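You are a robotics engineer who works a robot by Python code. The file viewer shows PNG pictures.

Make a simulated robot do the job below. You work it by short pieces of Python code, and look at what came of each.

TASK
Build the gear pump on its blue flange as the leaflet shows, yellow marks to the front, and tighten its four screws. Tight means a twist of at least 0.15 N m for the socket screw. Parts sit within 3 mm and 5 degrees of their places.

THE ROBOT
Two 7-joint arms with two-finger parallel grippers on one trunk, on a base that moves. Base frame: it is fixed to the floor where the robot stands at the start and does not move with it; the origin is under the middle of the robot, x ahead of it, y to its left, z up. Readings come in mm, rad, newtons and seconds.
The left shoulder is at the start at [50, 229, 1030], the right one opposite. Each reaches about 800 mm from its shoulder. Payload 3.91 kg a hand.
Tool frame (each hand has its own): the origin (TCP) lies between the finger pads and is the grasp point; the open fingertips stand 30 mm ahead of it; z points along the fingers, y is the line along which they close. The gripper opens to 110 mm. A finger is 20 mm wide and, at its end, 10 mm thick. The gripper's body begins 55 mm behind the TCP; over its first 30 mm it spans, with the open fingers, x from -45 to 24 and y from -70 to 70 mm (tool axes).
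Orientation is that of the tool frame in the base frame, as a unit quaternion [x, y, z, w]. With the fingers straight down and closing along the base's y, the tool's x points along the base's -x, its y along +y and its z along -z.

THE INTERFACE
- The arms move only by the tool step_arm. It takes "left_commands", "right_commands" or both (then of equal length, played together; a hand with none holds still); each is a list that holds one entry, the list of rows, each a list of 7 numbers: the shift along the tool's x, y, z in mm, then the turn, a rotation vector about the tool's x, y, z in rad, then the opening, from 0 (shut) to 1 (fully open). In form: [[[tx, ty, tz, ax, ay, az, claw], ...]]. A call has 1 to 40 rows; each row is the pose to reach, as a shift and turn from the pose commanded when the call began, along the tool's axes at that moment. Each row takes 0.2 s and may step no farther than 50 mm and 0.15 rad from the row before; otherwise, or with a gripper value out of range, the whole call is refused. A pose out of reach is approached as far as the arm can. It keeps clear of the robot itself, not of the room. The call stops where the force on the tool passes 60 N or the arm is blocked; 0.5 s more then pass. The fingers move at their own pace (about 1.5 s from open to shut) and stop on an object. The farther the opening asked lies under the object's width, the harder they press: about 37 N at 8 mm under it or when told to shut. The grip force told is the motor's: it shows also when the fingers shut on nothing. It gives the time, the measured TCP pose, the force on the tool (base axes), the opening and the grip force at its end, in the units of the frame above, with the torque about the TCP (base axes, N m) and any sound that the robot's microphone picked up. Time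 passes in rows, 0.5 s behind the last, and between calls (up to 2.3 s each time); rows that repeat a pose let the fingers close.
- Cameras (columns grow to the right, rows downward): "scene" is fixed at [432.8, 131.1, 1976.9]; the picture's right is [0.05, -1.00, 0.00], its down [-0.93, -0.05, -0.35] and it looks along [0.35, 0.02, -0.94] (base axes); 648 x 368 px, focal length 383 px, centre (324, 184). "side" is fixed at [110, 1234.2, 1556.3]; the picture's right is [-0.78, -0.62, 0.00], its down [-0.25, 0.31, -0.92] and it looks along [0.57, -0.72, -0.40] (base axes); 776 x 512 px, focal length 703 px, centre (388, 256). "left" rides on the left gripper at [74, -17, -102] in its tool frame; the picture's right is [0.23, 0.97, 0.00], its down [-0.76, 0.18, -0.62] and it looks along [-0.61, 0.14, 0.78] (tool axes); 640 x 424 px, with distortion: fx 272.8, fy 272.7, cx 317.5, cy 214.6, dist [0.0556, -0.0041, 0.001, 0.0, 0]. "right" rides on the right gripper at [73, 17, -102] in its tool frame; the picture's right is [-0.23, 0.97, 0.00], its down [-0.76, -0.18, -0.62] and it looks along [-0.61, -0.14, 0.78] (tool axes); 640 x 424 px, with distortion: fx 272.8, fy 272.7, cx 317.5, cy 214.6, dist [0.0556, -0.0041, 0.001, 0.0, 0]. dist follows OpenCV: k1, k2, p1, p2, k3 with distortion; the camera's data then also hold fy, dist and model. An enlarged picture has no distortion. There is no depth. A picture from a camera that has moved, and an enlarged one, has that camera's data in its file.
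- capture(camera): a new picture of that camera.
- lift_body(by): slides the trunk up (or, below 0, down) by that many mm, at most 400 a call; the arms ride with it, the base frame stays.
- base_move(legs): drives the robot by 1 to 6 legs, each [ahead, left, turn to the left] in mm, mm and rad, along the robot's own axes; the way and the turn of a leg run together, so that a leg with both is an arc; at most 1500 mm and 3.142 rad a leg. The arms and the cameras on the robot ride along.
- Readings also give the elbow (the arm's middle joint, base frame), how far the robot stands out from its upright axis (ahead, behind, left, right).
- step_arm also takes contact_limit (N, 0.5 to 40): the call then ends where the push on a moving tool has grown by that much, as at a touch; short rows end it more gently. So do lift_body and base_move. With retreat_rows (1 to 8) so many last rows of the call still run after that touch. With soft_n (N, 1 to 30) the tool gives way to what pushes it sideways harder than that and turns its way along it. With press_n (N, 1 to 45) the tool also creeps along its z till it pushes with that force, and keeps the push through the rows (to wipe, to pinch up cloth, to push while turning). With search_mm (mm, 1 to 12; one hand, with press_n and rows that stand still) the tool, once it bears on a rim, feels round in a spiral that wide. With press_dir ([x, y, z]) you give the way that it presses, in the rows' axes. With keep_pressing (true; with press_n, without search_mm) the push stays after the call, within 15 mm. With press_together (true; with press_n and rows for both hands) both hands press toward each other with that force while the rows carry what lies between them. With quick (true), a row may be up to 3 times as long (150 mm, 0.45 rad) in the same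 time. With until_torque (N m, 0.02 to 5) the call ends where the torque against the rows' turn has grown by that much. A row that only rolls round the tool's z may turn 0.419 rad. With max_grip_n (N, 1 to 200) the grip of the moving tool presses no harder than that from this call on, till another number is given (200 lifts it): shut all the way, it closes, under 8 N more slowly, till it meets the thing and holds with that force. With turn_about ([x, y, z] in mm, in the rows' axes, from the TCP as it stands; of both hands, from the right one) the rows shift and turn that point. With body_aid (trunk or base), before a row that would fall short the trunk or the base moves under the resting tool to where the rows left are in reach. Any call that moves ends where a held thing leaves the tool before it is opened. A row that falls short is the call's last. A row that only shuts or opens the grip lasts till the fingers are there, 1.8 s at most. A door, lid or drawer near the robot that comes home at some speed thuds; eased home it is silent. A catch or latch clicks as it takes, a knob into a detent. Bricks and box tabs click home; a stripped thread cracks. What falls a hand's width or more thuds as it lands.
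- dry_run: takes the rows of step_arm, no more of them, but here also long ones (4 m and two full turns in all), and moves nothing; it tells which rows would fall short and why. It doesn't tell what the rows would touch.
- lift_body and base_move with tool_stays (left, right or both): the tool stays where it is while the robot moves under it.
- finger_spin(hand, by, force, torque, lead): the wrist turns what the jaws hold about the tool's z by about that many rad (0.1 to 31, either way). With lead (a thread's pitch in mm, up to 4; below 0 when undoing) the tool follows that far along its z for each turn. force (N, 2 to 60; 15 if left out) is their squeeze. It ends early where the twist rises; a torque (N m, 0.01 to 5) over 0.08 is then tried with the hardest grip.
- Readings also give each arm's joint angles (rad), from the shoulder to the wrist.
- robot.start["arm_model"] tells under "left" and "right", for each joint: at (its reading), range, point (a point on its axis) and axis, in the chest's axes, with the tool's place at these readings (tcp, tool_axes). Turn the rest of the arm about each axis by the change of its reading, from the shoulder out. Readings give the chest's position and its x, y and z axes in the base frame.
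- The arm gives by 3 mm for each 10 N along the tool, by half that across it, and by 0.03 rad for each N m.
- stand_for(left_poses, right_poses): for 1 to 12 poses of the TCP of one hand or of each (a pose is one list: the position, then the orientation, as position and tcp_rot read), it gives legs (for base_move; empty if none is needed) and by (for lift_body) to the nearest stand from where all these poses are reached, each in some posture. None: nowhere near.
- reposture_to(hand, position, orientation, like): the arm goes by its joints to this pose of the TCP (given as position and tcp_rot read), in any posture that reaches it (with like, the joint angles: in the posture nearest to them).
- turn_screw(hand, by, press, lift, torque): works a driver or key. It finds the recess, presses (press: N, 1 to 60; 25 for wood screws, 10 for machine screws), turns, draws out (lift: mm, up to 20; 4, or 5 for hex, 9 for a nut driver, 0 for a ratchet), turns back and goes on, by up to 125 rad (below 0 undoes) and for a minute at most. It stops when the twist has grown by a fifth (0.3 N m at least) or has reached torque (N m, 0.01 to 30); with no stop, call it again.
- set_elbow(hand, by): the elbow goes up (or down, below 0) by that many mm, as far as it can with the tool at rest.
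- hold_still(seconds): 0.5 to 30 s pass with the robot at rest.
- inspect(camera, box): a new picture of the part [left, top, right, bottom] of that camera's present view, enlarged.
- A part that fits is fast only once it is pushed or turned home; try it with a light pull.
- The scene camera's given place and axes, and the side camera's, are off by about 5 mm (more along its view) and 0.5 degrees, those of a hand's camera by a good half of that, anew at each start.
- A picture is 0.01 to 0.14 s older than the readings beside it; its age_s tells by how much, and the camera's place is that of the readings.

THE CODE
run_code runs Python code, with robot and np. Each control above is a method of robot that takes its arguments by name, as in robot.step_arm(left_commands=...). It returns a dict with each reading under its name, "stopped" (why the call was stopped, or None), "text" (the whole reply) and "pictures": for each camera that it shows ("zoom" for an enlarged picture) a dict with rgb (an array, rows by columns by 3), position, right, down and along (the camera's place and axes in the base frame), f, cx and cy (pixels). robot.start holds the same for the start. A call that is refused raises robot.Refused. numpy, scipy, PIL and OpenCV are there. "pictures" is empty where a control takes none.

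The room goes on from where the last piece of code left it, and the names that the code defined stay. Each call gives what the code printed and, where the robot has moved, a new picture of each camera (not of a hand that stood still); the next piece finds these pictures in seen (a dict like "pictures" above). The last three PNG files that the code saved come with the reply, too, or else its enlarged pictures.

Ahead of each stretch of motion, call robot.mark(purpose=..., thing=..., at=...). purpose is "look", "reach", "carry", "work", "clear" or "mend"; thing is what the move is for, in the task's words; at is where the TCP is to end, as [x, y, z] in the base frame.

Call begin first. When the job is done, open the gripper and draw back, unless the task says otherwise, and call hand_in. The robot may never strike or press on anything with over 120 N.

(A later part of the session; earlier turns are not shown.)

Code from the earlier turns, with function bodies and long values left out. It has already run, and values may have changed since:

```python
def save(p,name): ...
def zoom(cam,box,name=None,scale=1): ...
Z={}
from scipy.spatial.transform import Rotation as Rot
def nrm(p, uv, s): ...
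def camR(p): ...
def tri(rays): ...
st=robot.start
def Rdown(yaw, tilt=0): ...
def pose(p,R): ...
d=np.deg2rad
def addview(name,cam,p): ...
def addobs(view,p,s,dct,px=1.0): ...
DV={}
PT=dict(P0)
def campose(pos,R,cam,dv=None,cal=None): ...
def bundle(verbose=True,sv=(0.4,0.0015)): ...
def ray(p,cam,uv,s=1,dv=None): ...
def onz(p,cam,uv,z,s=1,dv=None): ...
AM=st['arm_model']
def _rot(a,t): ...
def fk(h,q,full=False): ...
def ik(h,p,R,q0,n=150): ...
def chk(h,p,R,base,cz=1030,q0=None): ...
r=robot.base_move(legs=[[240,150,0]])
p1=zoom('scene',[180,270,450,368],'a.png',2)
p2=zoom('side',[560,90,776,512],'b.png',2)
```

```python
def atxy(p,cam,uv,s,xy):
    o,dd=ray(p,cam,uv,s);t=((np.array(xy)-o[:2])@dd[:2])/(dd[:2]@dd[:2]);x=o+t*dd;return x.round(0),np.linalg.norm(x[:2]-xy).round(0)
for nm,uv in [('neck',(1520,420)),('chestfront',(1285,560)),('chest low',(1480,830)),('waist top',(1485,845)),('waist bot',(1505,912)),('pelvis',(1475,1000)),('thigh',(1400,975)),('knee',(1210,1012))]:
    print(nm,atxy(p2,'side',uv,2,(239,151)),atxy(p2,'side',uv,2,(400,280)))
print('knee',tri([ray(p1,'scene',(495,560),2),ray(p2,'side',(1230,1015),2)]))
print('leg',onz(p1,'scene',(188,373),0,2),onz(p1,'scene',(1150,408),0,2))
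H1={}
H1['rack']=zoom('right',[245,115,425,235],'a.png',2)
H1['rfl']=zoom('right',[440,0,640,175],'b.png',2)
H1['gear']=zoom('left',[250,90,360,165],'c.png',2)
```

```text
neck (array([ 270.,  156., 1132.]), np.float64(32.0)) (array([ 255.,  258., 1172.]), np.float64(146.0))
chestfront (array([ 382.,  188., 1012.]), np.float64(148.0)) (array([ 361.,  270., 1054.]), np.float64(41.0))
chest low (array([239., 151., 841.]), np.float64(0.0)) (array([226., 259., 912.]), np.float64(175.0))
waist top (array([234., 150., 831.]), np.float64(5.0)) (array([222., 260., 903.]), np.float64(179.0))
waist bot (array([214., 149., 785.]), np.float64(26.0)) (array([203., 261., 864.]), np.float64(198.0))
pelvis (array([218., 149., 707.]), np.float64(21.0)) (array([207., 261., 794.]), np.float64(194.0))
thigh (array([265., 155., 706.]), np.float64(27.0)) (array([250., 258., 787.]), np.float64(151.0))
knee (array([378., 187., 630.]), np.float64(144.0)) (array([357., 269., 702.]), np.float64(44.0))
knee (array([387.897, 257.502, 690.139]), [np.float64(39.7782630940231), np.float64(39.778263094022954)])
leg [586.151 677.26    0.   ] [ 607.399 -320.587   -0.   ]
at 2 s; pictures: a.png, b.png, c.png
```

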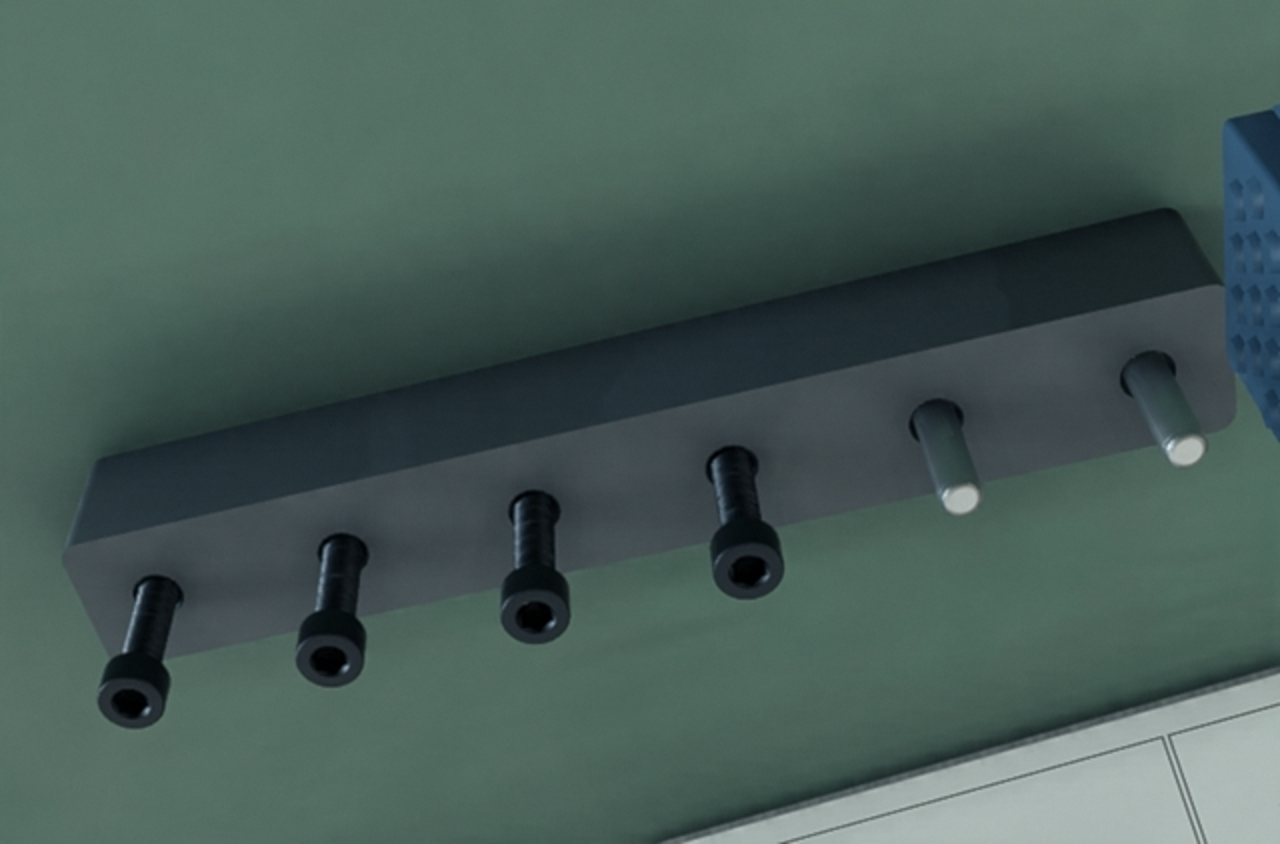

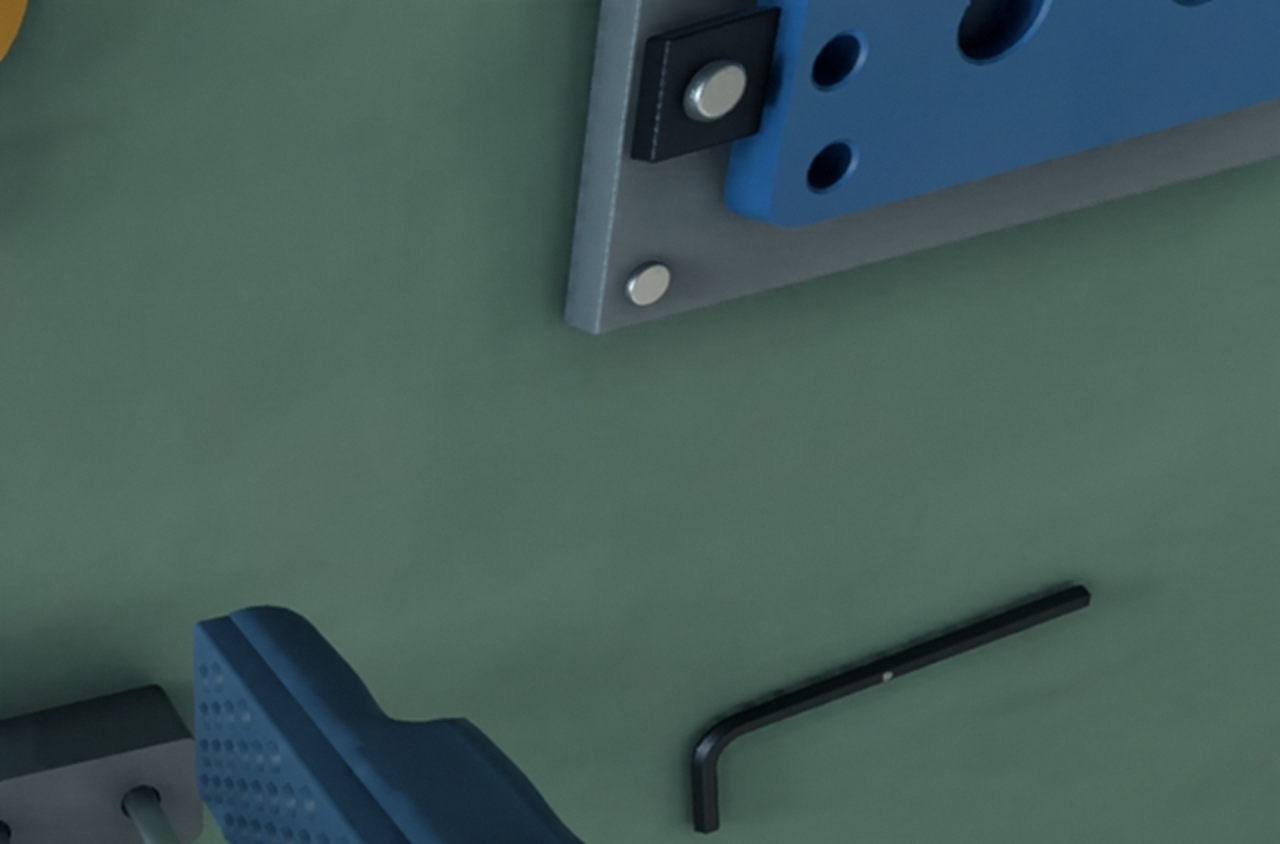

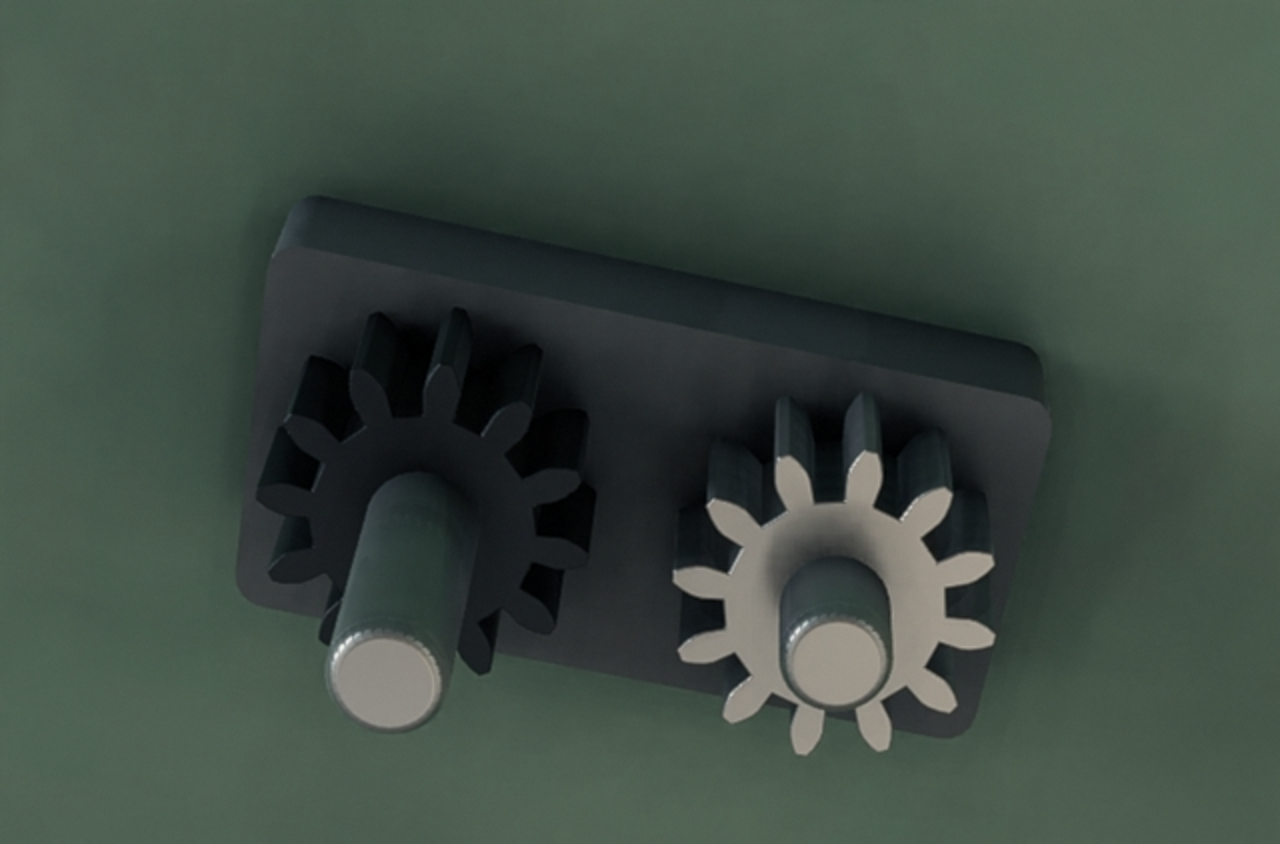

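```python
addview('R1','right',H1['rack']);addview('L1','left',H1['gear'])
addobs('R1',H1['rack'],2,{'pin1':(1186,450),'pin2':(961.5,499),'s1':(748,570.5),'s2':(535.5,615.5),'s3':(330,659.5),'s4':(131.5,703.5)},1.5)
addobs('R1',H1['rfl'],2,{'fPR':(839,60.5),'fBR':(832,165.5),'cR':(719,90),'key':(887.5,676.5)},1.2)
addobs('L1',H1['gear'],2,{'drv':(385,684),'idl':(837,664)},2.5)
H1['lfl']=zoom('left',[40,0,230,160],'a.png',2)
H1['rb1']=zoom('right',[300,0,420,80],'b.png',2)
```

```text
at 2 s; pictures: a.png, b.png
```

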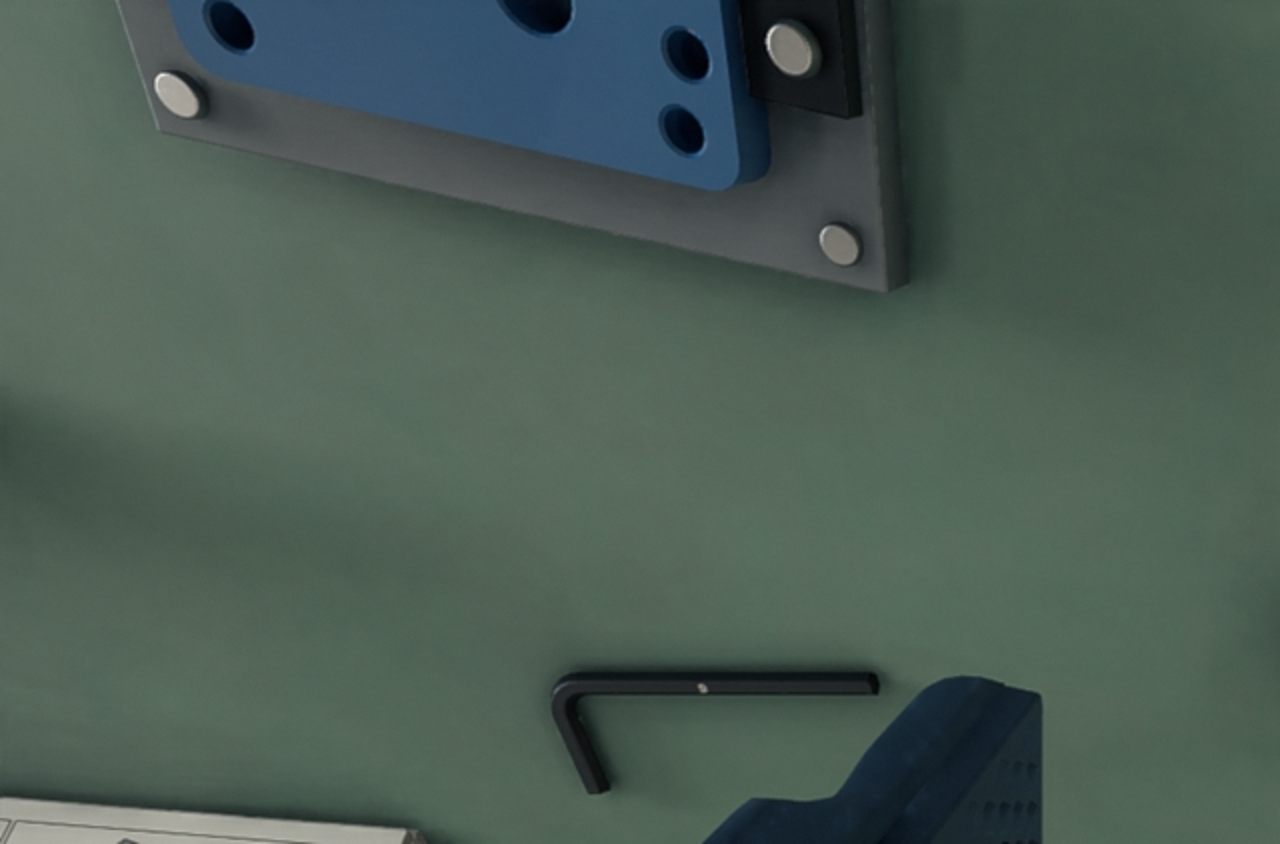

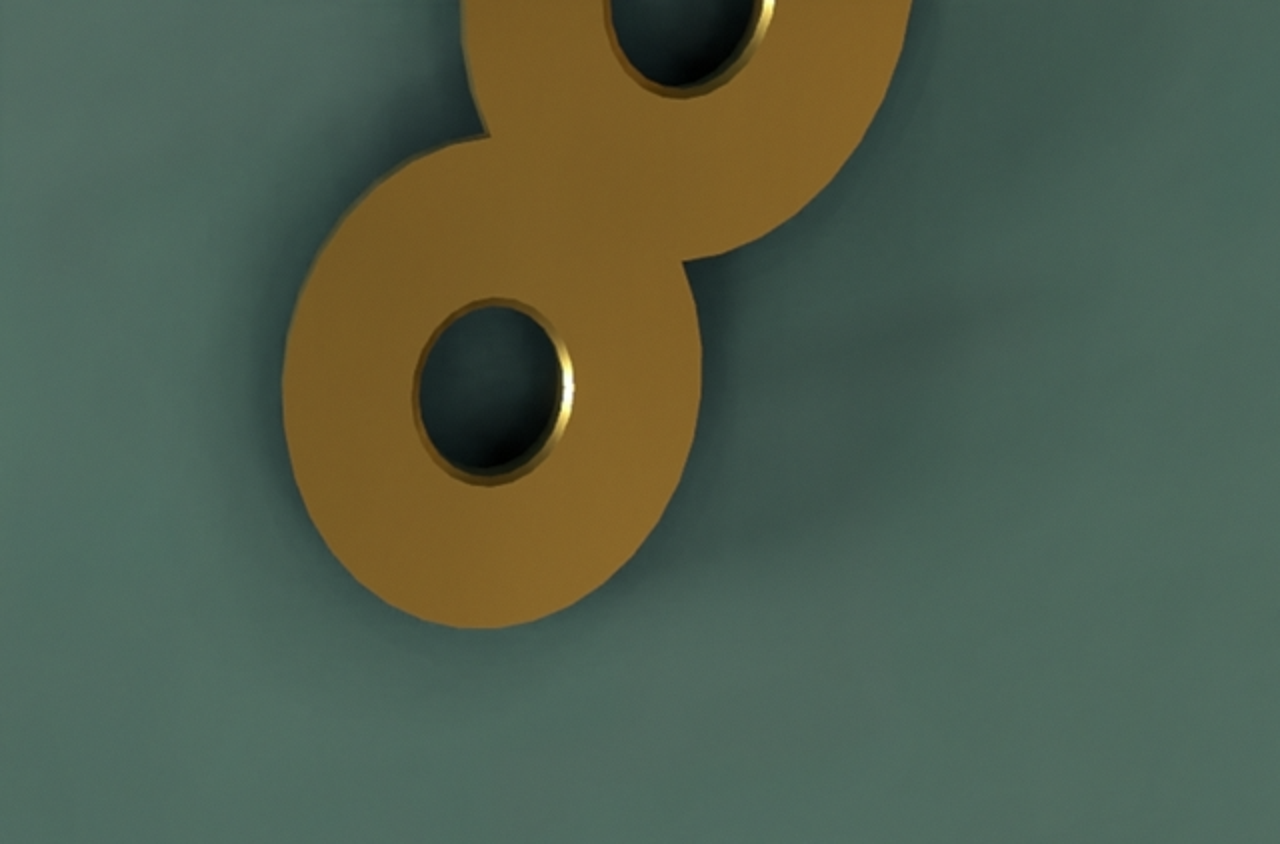

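```python
addobs('L1',H1['lfl'],2,{'fBR':(229,26),'fPL':(685.5,54.5),'fBL':(682.5,130),'cL':(790,47.5),'bBL':(838.5,244.5),'pBL':(888,292),'key':(702.5,688)},1.2)
addobs('R1',H1['rb1'],2,{'b1a':(493,392)},2.5)
s=bundle(sv=(0.6,0.002))
for k in PT: print(k,PT[k].round(1),end='; ')
print()
def circ(p,cam,pts,z,s=2,dv=None):
    X=np.array([onz(p,cam,uv,z,s,dv)[:2] for uv in pts]);A=np.c_[2*X,np.ones(len(X))];c=np.linalg.lstsq(A,(X**2).sum(1),rcond=None)[0]
    return c[:2].round(2),(2*np.sqrt(c[2]+c[0]**2+c[1]**2)).round(2)
print('bush',circ(H1['rb1'],'right',[(282,390),(485,629),(702,370),(380,178),(635,555),(340,563)],PT['b1a'][2],2,DV['R1']))
print('bush hole chamfer',circ(H1['rb1'],'right',[(412,395),(490,487),(574,388),(497,297)],PT['b1a'][2],2,DV['R1']),circ(H1['rb1'],'right',[(420,395),(490,476),(562,388),(497,307)],PT['b1a'][2]-1,2,DV['R1']))
print('pin',circ(H1['rack'],'right',[(941,497),(982,497),(961,516)],906.5,2,DV['R1']),'head',circ(H1['rack'],'right',[(501,613),(570,613),(536,644)],915.5,2,DV['R1']))
print('shank',np.linalg.norm(onz(H1['rack'],'right',(515,545),895,2)-onz(H1['rack'],'right',(555,545),895,2)))
print('hole',circ(H1['rfl'],'right',[(810,72),(868,50),(846,32),(832,90)],876.4,2,DV['R1']))
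print('shaft',circ(H1['gear'],'left',[(325,680),(446,680),(385,732)],928.5,2,DV['L1']))
print('bore',circ(Z['hous'],'scene',[(842,332),(1017,332),(932,256)],882,2),circ(Z['hous'],'scene',[(796,455),(972,450),(884,527)],882,2))

import time
LAST={}
CMD={}
GR={'left':1.0,'right':1.0}
def meas(h,r=None):
    r=r or LAST['r'];return np.array(r[h+'_position'],float),Rot.from_quat(r[h+'_tcp_rot']).as_matrix()
def sync(r,hands=('left','right')):
    LAST['r']=r
    for h in hands: CMD[h]=meas(h,r)
def ypr(R):
    return np.rad2deg(Rot.from_matrix(R@np.diag([-1.,1,-1])).as_euler('ZYX'))
def rep(r,hands):
    for h in hands:
        p,R=meas(h,r)
        print(f"t={r['t']} {h} p={p.round(1)} ypr={ypr(R).round(2)} dev={(p-CMD[h][0]).round(1)} F={r[h+'_wrist_force']} T={r[h+'_ft_torque']} w={r[h+'_gripper_width']} g={r[h+'_finger_force']} q={np.round(r[h+'_joint angles'],2)} cz={r['chest position'][2]} stop={r['stopped']}")
    ex=[l for l in r['text'].split('\n') if not l.startswith(('t:','left_','right_','trunk travel','robot x','stands out','chest '))]
    if ex: print('   ',ex)
def path(h,wps,v=40,w=0.12,blend=25,acc=14,vend=None):
    """wps: list of (p,R,claw); returns world rows along a blended path with a smooth speed profile"""
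    P=[CMD[h][0]]+[np.array(x[0],float) for x in wps];Rs=[CMD[h][1]]+[x[1] for x in wps];G=[GR[h]]+[x[2] for x in wps]
    L=[max(np.linalg.norm(P[i+1]-P[i]),np.linalg.norm(Rot.from_matrix(Rs[i].T@Rs[i+1]).as_rotvec())*v/w,1e-3) for i in range(len(wps))]
    Sx=np.r_[0,np.cumsum(L)];T=Sx[-1]
    def at(s):
        s=min(max(s,0),T);i=min(np.searchsorted(Sx,s,side='right')-1,len(L)-1);u=(s-Sx[i])/L[i]
        return P[i]*(1-u)+P[i+1]*u,Rs[i]@Rot.from_rotvec(u*Rot.from_matrix(Rs[i].T@Rs[i+1]).as_rotvec()).as_matrix(),G[i]*(1-u)+G[i+1]*u
    n=1
    while True:
        st_=np.array([min(v,acc*(i+1),acc*0.7*(n-i)) for i in range(n)],float)
        if st_.sum()>=T: break
        n+=1
    ss=np.cumsum(st_)*T/st_.sum();rows=[]
    for s_ in ss:
        b=min(blend,s_,T-s_);p,R,g=at(s_)
        if b>0.5: p=np.mean([at(s_+x)[0] for x in np.linspace(-b,b,9)],axis=0)
        rows.append((p,R,g))
    return rows
def torows(h,rows):
    p0,R0=CMD[h]
    return [[*map(float,R0.T@(p-p0)),*map(float,Rot.from_matrix(R0.T@R).as_rotvec()),float(np.clip(g,0,1))] for p,R,g in rows]
def run(dct,quiet=False,resync=False,**kw):
    n=max(len(x) for x in dct.values())
    for h in dct: dct[h]=list(dct[h])+[dct[h][-1]]*(n-len(dct[h]))
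    for i0 in range(0,n,40):
        a={h+'_commands':[torows(h,dct[h][i0:i0+40])] for h in dct}
        r=robot.step_arm(**a,**kw);LAST['r']=r
        for h in dct:
            e=dct[h][min(i0+39,n-1)];GR[h]=e[2]
            CMD[h]=meas(h,r) if (r['stopped'] or resync) else (np.array(e[0],float),e[1])
        if r['stopped']: break
    if not quiet: rep(r,list(dct))
    return r
def go(h,wps,hold=0,v=40,w=0.12,blend=25,acc=14,**kw):
    rows=path(h,wps,v,w,blend,acc);return run({h:rows+[rows[-1]]*hold},**kw)
def dry(h,wps,**k):
    rows=path(h,wps,**k);print(len(rows),robot.dry_run(**{h+'_commands':[torows(h,rows[:40])]})['text'])
def proj(p,cam,X,dv=None):
    o,R=campose(np.array(p['position'],float),camR(p),cam,dv);q=(np.atleast_2d(X)-o)@R
    return q[:,:2]/q[:,2:]*p['f']+[p['cx'],p['cy']]
for b in [(345,120,0),(410,300,d(-35))]:
    print(b)
    for h,pp,y in [('right',[859,-2,920],0),('right',[859,-2,980],0),('right',[729,233,960],0),('right',[687,-43,877],-40),('right',[725,185,945],-89),('left',[725,185,935],91),('left',[725,185,1010],91),('left',[830,454,915],91),('left',[830,402,980],91),('left',[1142,602,877],2),('left',[1083,236,950],-14),('left',[1112,407,880],-17)]:
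        print(h,pp,y,chk(h,pp,Rdown(d(y)),b))
```

```text
scene [ 2.96 -0.23 -1.1 ] [ 0.439 -0.383  0.084]
side [-1.9   1.74  0.3 ] [ 0.014 -0.063  0.017]
left [-1.04 -0.28 -1.84] [ 0.154 -0.206 -0.007]
right [ 1.9  -0.38  0.73] [ 0.099 -0.362  0.218]
scene rms 0.46 [] 
side rms 0.32 [] 
L0 rms 0.56 [] (array([ 0.05, -0.38, -0.13]), array([-0.05,  0.  , -0.03]))
R0 rms 0.55 [] (array([ 0.13, -0.01,  0.15]), array([ 0.01, -0.  , -0.02]))
R1 rms 0.35 [] (array([-0.1 ,  0.08, -0.18]), array([-0.03,  0.02, -0.04]))
L1 rms 0.36 [] (array([-0.09,  0.32,  0.18]), array([0.02, 0.01, 0.01]))
fBL [743.6 228.  877.3]; fPL [729.5 230.7 877.3]; fFL [705.5 227.3 877.3]; fL [725.1 201.6 877.3]; fR [725.7 165.6 877.3]; fBR [745.4 139.9 877.3]; fPR [726.4 136.5 877.3]; fFR [707.4 139.2 877.3]; pBL [769.3 262.5 861.1]; pFL [678.  260.3 860.9]; pFR [681.2 104.7 861.4]; bBL [761.  253.4 864.2]; bFL [686.9 251.9 864.3]; bFR [689.6 113.8 864.2]; cL [723.9 250.9 875.4]; cR [726.6 116.3 874.9]; pin1 [859.2  -4.2 908.2]; pin2 [860.  -44.2 908.2]; s1 [860.8 -83.9 916.6]; s2 [ 861.5 -123.8  916.6]; s3 [ 862.4 -163.9  916.6]; s4 [ 863.3 -204.   916.6]; rh1 [859.2  -4.2 880.2]; rh2 [860.  -44.3 880.3]; idl [830.3 452.3 902.5]; drv [831.4 400.  930.5]; key [885.3 202.6 852.7]; hFL [1131.3  241.4  882.8]; hPL [1128.2  217.2  882.8]; hBL [1121.6  204.5  882.8]; hFR [1045.8  263.4  882.9]; hPR [1038.2  245.8  882.8]; hBR [1036.3  226.5  882.9]; cFL [1161.3  410.   860.2]; cBL [1150.   373.8  860.2]; cS [1096.2  410.1  860.2]; cFR [1076.8  436.   860.2]; cBR [1065.7  399.6  860.2]; b1a [700.3 -56.5 854.4]; b1b [672.9 -32.9 854.4]; b2a [1161.7  600.2  854.4]; b2b [1125.6  599.2  854.4]; 
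bush (array([700.29, -56.57]), np.float64(42.36))
bush hole chamfer (array([700.48, -56.5 ]), np.float64(16.27)) (array([700.48, -56.62]), np.float64(14.4))
pin (array([861.27, -43.92]), np.float64(7.52)) head (array([ 862.33, -124.13]), np.float64(12.86))
shank 7.7294768139023
hole (array([726.78, 137.25]), np.float64(9.89))
shaft (array([831.54, 399.72]), np.float64(13.71))
bore (array([1101.81,  229.28]), np.float64(44.85)) (array([1066.71,  238.36]), np.float64(44.68))
(345, 120, 0)
right [859, -2, 920] 0 (array([ 1.85,  0.48, -1.74,  1.45, -1.32,  1.57, -2.19]), np.float64(0.0), np.float64(0.0), array([ 669., -235., 1106.]))
right [859, -2, 980] 0 (array([ 1.98,  0.45, -1.75,  1.38, -1.22,  1.65, -2.23]), np.float64(0.0), np.float64(0.0), array([ 661., -226., 1140.]))
right [729, 233, 960] 0 (array([ 2.01, -0.09, -1.68,  1.4 , -1.12,  1.51, -1.69]), np.float64(0.0), np.float64(0.0), array([ 674.,  -62., 1158.]))
right [687, -43, 877] -40 (array([ 1.83,  0.86, -1.72,  2.24, -1.41,  1.51, -1.08]), np.float64(0.0), np.float64(0.0), array([ 605., -332., 1083.]))
right [725, 185, 945] -89 (array([ 2.01,  0.07, -1.71,  1.6 , -1.14,  1.46, -0.11]), np.float64(0.0), np.float64(0.0), array([ 678., -111., 1158.]))
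left [725, 185, 935] 91 (array([ 2.  ,  0.49, -1.73,  1.93, -1.2 ,  1.48, -0.16]), np.float64(0.0), np.float64(0.0), array([ 654.,  477., 1144.]))
left [725, 185, 1010] 91 (array([ 2.17,  0.47, -1.71,  1.82, -1.03,  1.58, -0.24]), np.float64(0.0), np.float64(0.0), array([ 633.,  471., 1188.]))
left [830, 454, 915] 91 (array([ 1.86,  1.01, -1.74,  1.6 , -1.42,  1.65, -0.97]), np.float64(0.0), np.float64(0.0), array([ 569.,  601., 1079.]))
left [830, 402, 980] 91 (array([ 2.04,  0.87, -1.8 ,  1.57, -1.27,  1.71, -0.87]), np.float64(0.0), np.float64(0.0), array([ 588.,  574., 1124.]))
left [1142, 602, 877] 2 (array([ 1.61,  0.35, -1.77,  0.03, -1.27,  1.55, -3.  ]), np.float64(171.5), np.float64(0.436), array([ 693.,  436., 1037.]))
left [1083, 236, 950] -14 (array([ 1.75, -0.14, -1.7 ,  0.03, -1.36,  1.69, -3.  ]), np.float64(87.2), np.float64(0.207), array([ 695.,  285., 1080.]))
left [1112, 407, 880] -17 (array([ 1.63,  0.1 , -1.7 ,  0.03, -1.4 ,  1.59, -3.  ]), np.float64(103.5), np.float64(0.504), array([ 705.,  360., 1045.]))
(410, 300, np.float64(-0.6108652381980153))
right [859, -2, 920] 0 (array([ 1.78,  0.05, -1.65,  1.02, -1.36,  1.62, -2.79]), np.float64(0.0), np.float64(0.0), array([ 571.,  -87., 1092.]))
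right [859, -2, 980] 0 (array([ 1.88,  0.02, -1.64,  0.92, -1.28,  1.71, -2.83]), np.float64(0.0), np.float64(0.0), array([ 571.,  -73., 1124.]))
right [729, 233, 960] 0 (array([ 2.04, -0.12, -1.59,  1.61, -1.1 ,  1.48, -2.05]), np.float64(0.0), np.float64(0.0), array([ 576.,  -25., 1169.]))
right [687, -43, 877] -40 (array([ 1.81,  0.64, -1.74,  1.89, -1.4 ,  1.49, -1.83]), np.float64(0.0), np.float64(0.0), array([ 432., -200., 1088.]))
right [725, 185, 945] -89 (array([ 2.04,  0.01, -1.67,  1.71, -1.11,  1.43, -0.56]), np.float64(0.0), np.float64(0.0), array([ 556.,  -61., 1169.]))
left [725, 185, 935] 91 (array([ 2.03,  0.59, -1.7 ,  2.16, -1.18,  1.48,  0.58]), np.float64(0.0), np.float64(0.0), array([ 870.,  447., 1146.]))
left [725, 185, 1010] 91 (array([ 2.2 ,  0.58, -1.65,  2.04, -0.98,  1.58,  0.5 ]), np.float64(0.0), np.float64(0.0), array([ 850.,  458., 1188.]))
left [830, 454, 915] 91 (array([ 0.95,  1.83, -0.71,  2.4 , -1.28,  1.63, -0.29]), np.float64(0.0), np.float64(0.0), array([ 720.,  733., 1081.]))
left [830, 402, 980] 91 (array([ 2.  ,  1.45, -1.45,  2.28, -1.16,  1.93, -0.02]), np.float64(0.0), np.float64(0.0), array([ 800.,  679., 1056.]))
left [1142, 602, 877] 2 (array([ 1.69,  1.24, -1.61,  0.79, -1.6 ,  1.65, -2.96]), np.float64(0.0), np.float64(0.0), array([ 843.,  627., 1043.]))
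left [1083, 236, 950] -14 (array([ 1.85,  0.66, -1.74,  0.96, -1.39,  1.7 , -2.47]), np.float64(0.0), np.float64(0.0), array([ 885.,  459., 1098.]))
left [1112, 407, 880] -17 (array([ 1.71,  1.08, -1.66,  1.15, -1.53,  1.63, -2.75]), np.float64(0.0), np.float64(0.0), array([ 867.,  581., 1051.]))
at 2 s; pictures: none, as the robot has not moved
```

```python
robot.mark(purpose='reach',thing='first dowel pin',at=[859,-4,920])
r=robot.base_move(legs=[[105,-30,0]]);sync(r);rep(r,['left','right']);print(r['chest position'],r['chest axes'])
R0=Rdown(d(1.25))
r=go('right',[([859.2,-4.2,1000],R0,0.3),([859.2,-4.2,952],R0,0.24)],hold=2)
h=zoom('right',[230,110,410,250],'a.png',2)
print(proj(h,'right',[PT['pin1'],PT['pin2'],PT['s1']])*2)
sd=zoom('side',[440,205,570,301],'b.png',1.6)
```

```text
t=3.7 left p=[ 853.7  396.6 1152.6] ypr=[0. 0. 0.] dev=[0. 0. 0.] F=[0.2, 0.2, -0.5] T=[-0.03, 0.02, -0.01] w=109.9 g=0.0 q=[ 2.29  0.56 -1.83  1.   -1.13  2.01 -2.69] cz=1030.9 stop=None
t=3.7 right p=[ 837.  -125.7 1103.2] ypr=[ 0.    0.   -0.11] dev=[0. 0. 0.] F=[0.7, -0.7, -0.6] T=[-0.01, 0.04, 0.0] w=110.0 g=0.1 q=[ 2.1   0.66 -1.56  1.27 -1.24  2.01 -2.45] cz=1030.9 stop=None
[347.2, 121.2, 1030.9] [[1.0, -0.0013, -0.0004], [0.0013, 1.0, 0.0001], [0.0004, -0.0001, 1.0]]
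t=5.7 right p=[859.   -4.  953.4] ypr=[ 1.03 -0.23  0.34] dev=[-0.2  0.2  1.4] F=[-0.2, -0.3, -0.9] T=[0.0, 0.02, 0.02] w=26.1 g=0.0 q=[ 1.92  0.48 -1.74  1.43 -1.26  1.6  -2.23] cz=1031.3 stop=None
    ["right joints allow a turn about the tool's z of: [5.585, -0.698]"]
[[ 612.056  299.16 ]
 [ 225.433  384.978]
 [-163.565  509.994]]
at 6 s; pictures: scene, right, left, side, a.png, b.png
```

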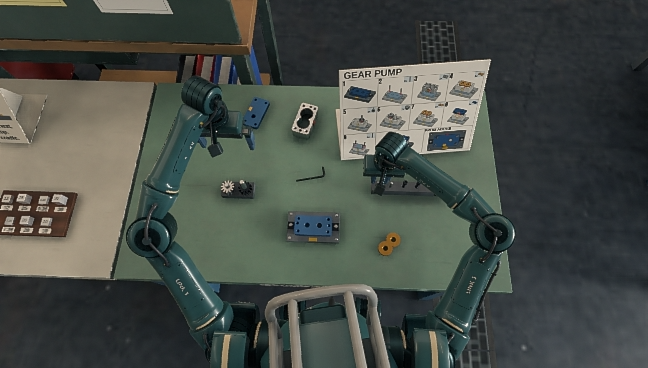

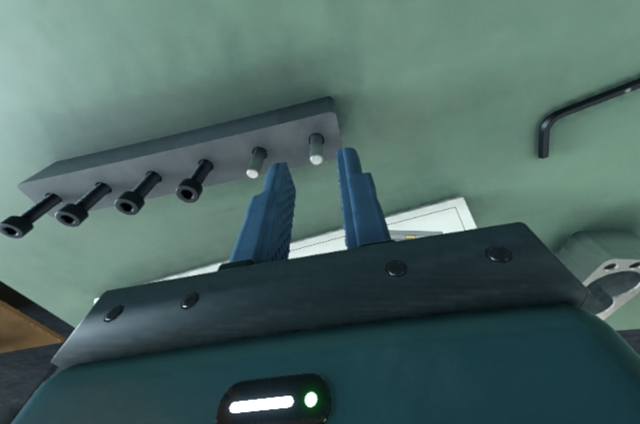

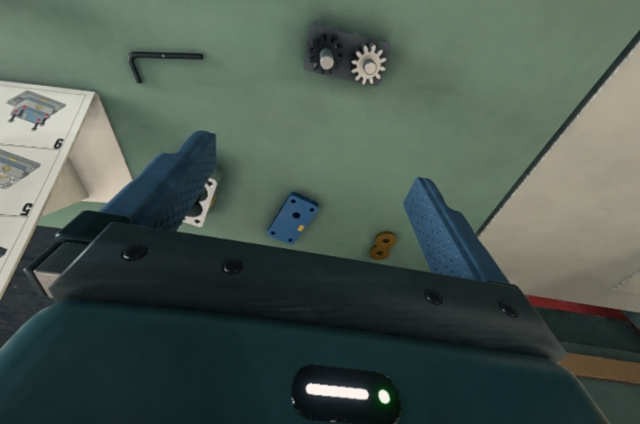

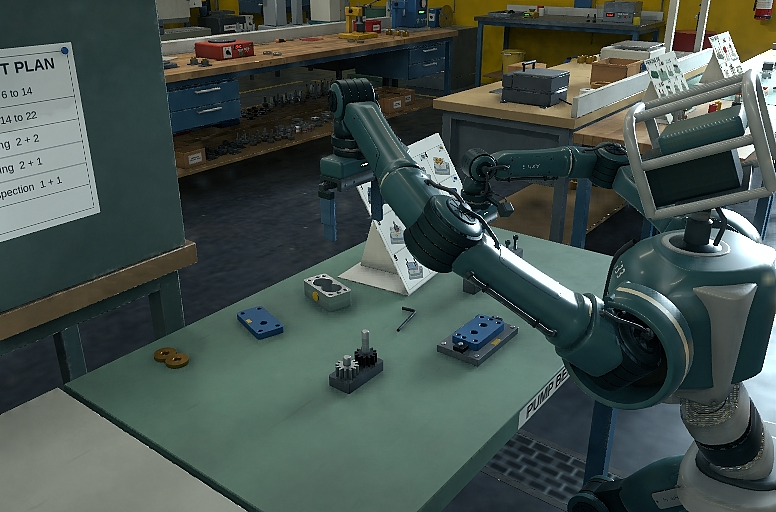

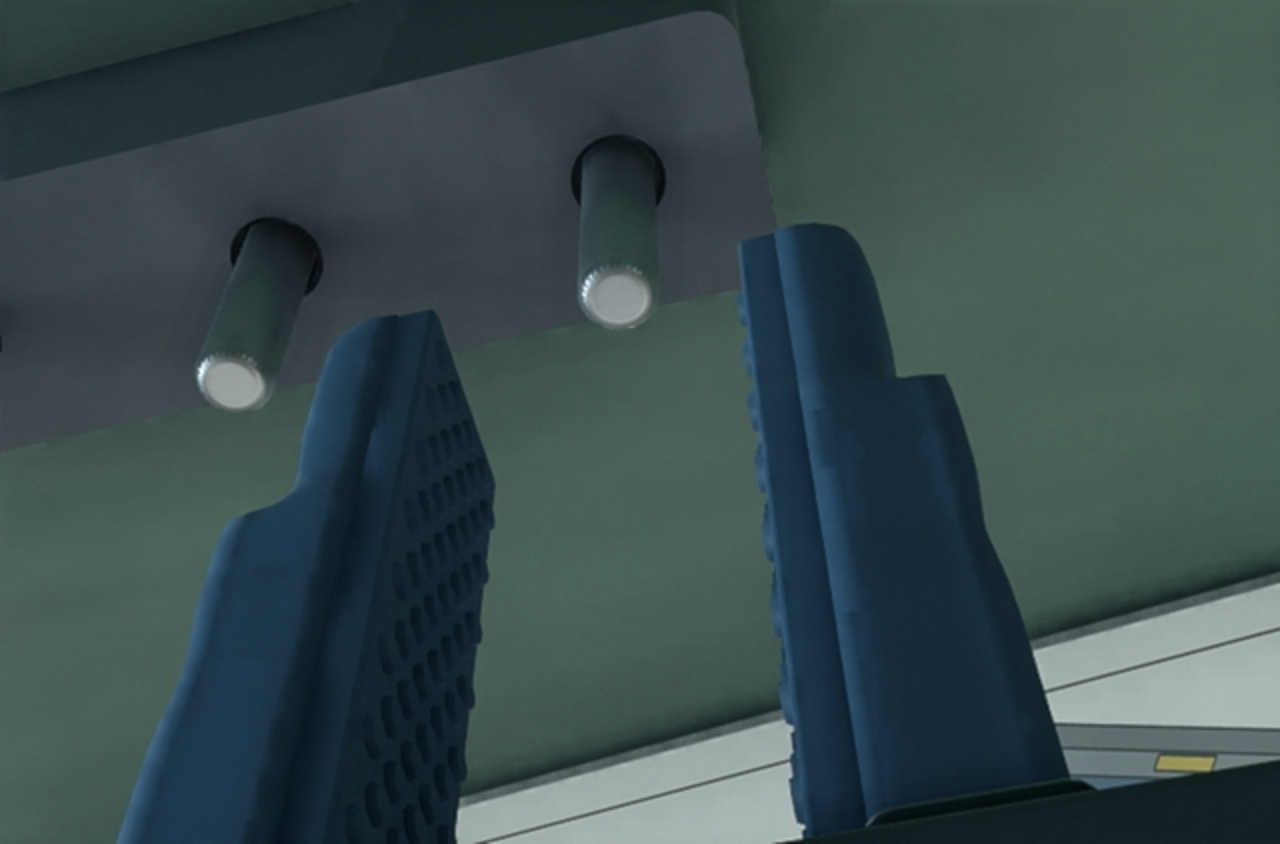

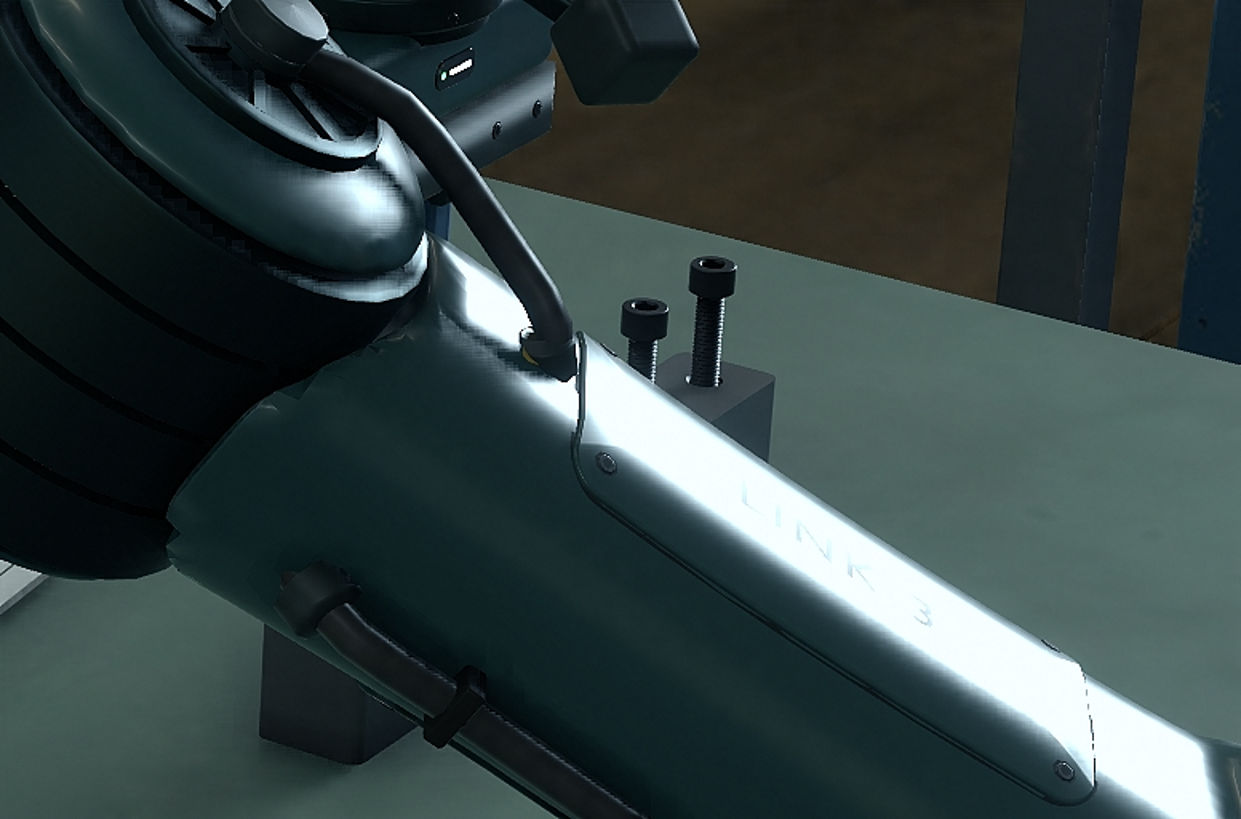

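```python
MNT={'left':[],'right':[]}
def addmnt(hn,p,r):
    pp,R=meas(hn,r);MNT[hn].append((R.T@(p['position']-pp),R.T@camR(p)))
for c in MNT: addmnt(c,st['pictures'][c],st)
addmnt('right',h,r);addmnt('left',seen['left'],r)
for c in MNT: print(c,[m[0].round(1) for m in MNT[c]],[np.rad2deg(Rot.from_matrix(MNT[c][0][1].T@m[1]).as_rotvec()).round(2) for m in MNT[c]])
MNT['left'].append((np.array([74.5,-17.7,-103.5]),MNT['left'][0][1]));MNT['right'].append((np.array([72.2,15,-104.]),MNT['right'][0][1]))
def mount(hn):
    p=np.mean([m[0] for m in MNT[hn]],axis=0);R=Rot.from_matrix([m[1] for m in MNT[hn]]).mean().as_matrix()
    return campose(p,R,hn)
def projtool(p,hn,X):
    o,R=mount(hn);q=(np.atleast_2d(X)-o)@R;return q[:,:2]/q[:,2:]*p['f']+[p['cx'],p['cy']]
print(mount('right'))
print(projtool(h,'right',[[10,-13.05,30],[-10,-13.05,30],[10,13.05,30]])*2)
print(projtool(H1['rfl'],'right',[[10,55,30],[-10,55,30]])*2)
addview('R2','right',h);addobs('R2',h,2,{'pin1':(618,298),'pin2':(233.5,385.5)},2)
H2={}
H2['scr']=zoom('right',[0,130,220,260],'a.png',2)
H2['far']=zoom('left',[255,175,415,275],'b.png',2)
H2['gear']=zoom('left',[290,15,410,95],'c.png',2)
```

```text
left [array([  73.5,  -16.9, -102.2]), array([  74.2,  -16.8, -101. ])] [array([0., 0., 0.]), array([-0.03,  0.08, -0.02])]
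right [array([  72.8,   14.1, -103.2]), array([  72.5,   16.6, -101.2])] [array([0., 0., 0.]), array([-0.11, -0.07, -0.14])]
(array([  71.919,   17.051, -101.99 ]), array([[-0.234, -0.763, -0.602],
       [ 0.972, -0.183, -0.145],
       [ 0.001, -0.62 ,  0.785]]))
[[457.74  299.41 ]
 [519.729 485.224]
 [749.971 234.661]]
[[214.379 615.17 ]
 [215.263 790.129]]
at 6 s; pictures: a.png, b.png, c.png
```

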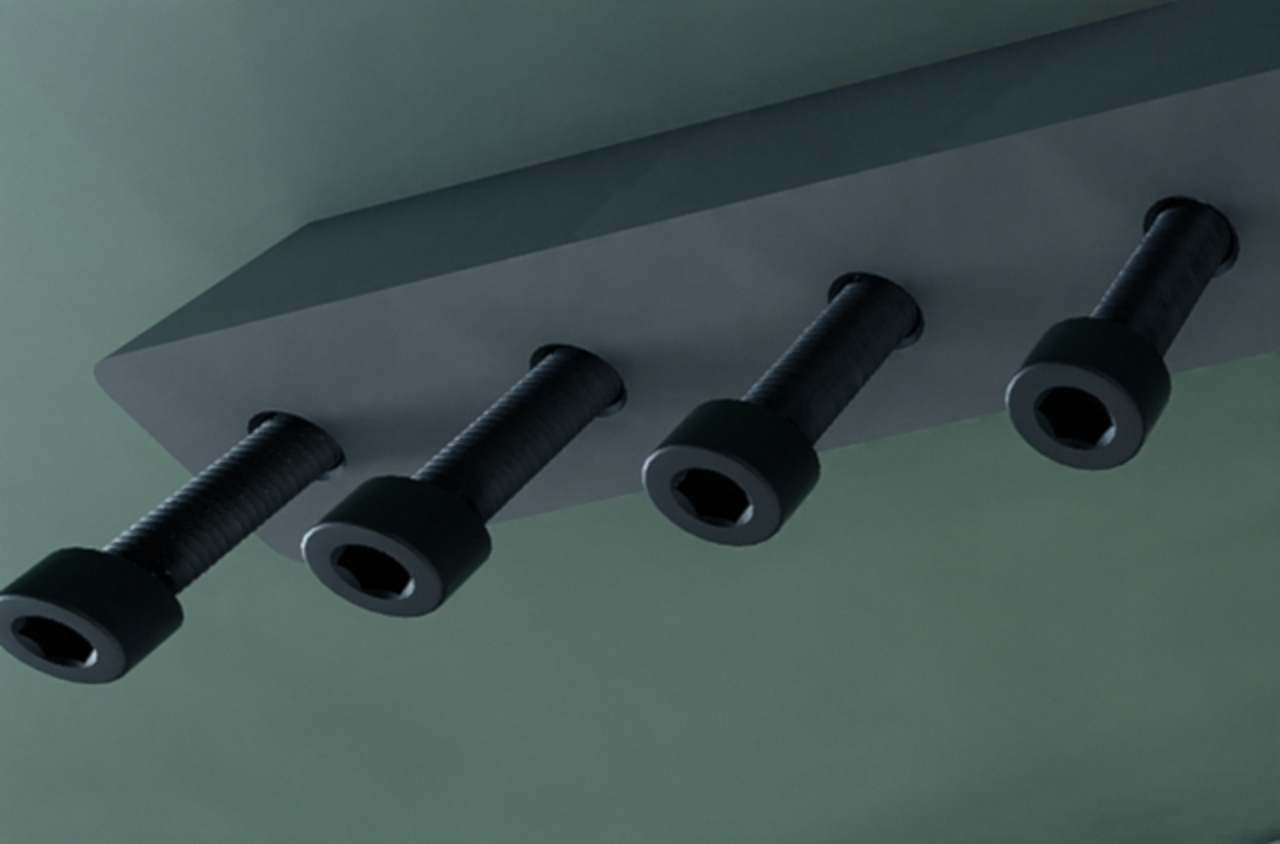

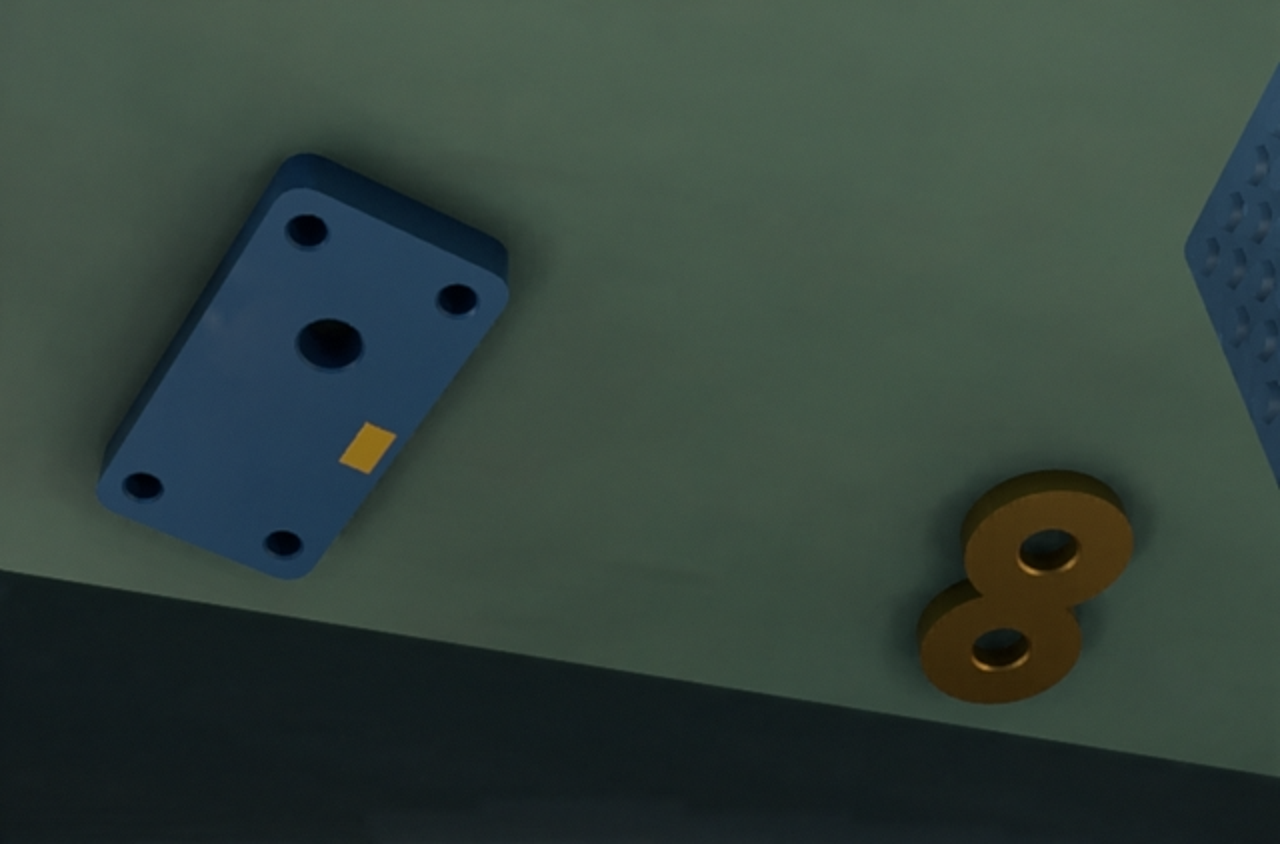

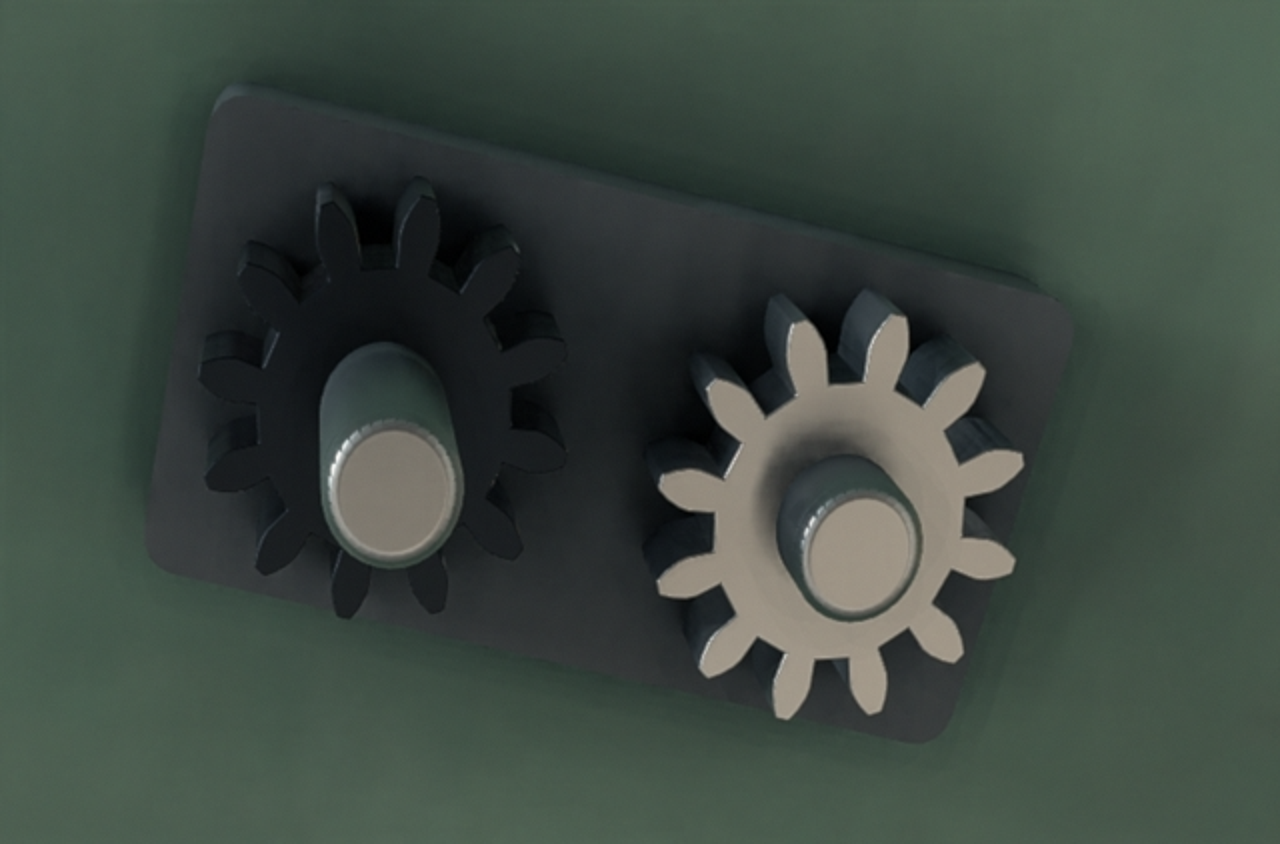

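```python
addobs('R2',H2['scr'],2,{'s1':(1075,416),'s2':(711,495),'s3':(372,570),'s4':(54,639)},1.5)
addview('L2','left',H2['far'])
addobs('L2',H2['far'],2,{'cBR':(307,232),'cFR':(457,300),'cS':(330,345),'cBL':(143,487),'cFL':(283.5,544),'b2b':(1049,552),'b2a':(1001,649)},1.2)
addobs('L2',H2['gear'],2,{'drv':(393,494),'idl':(860,555)},2.5)
FL1=zoom('left',[160,115,280,195],'a.png',2)
FL2=zoom('left',[370,160,490,240],'b.png',2)
```

```text
at 6 s; pictures: a.png, b.png
```

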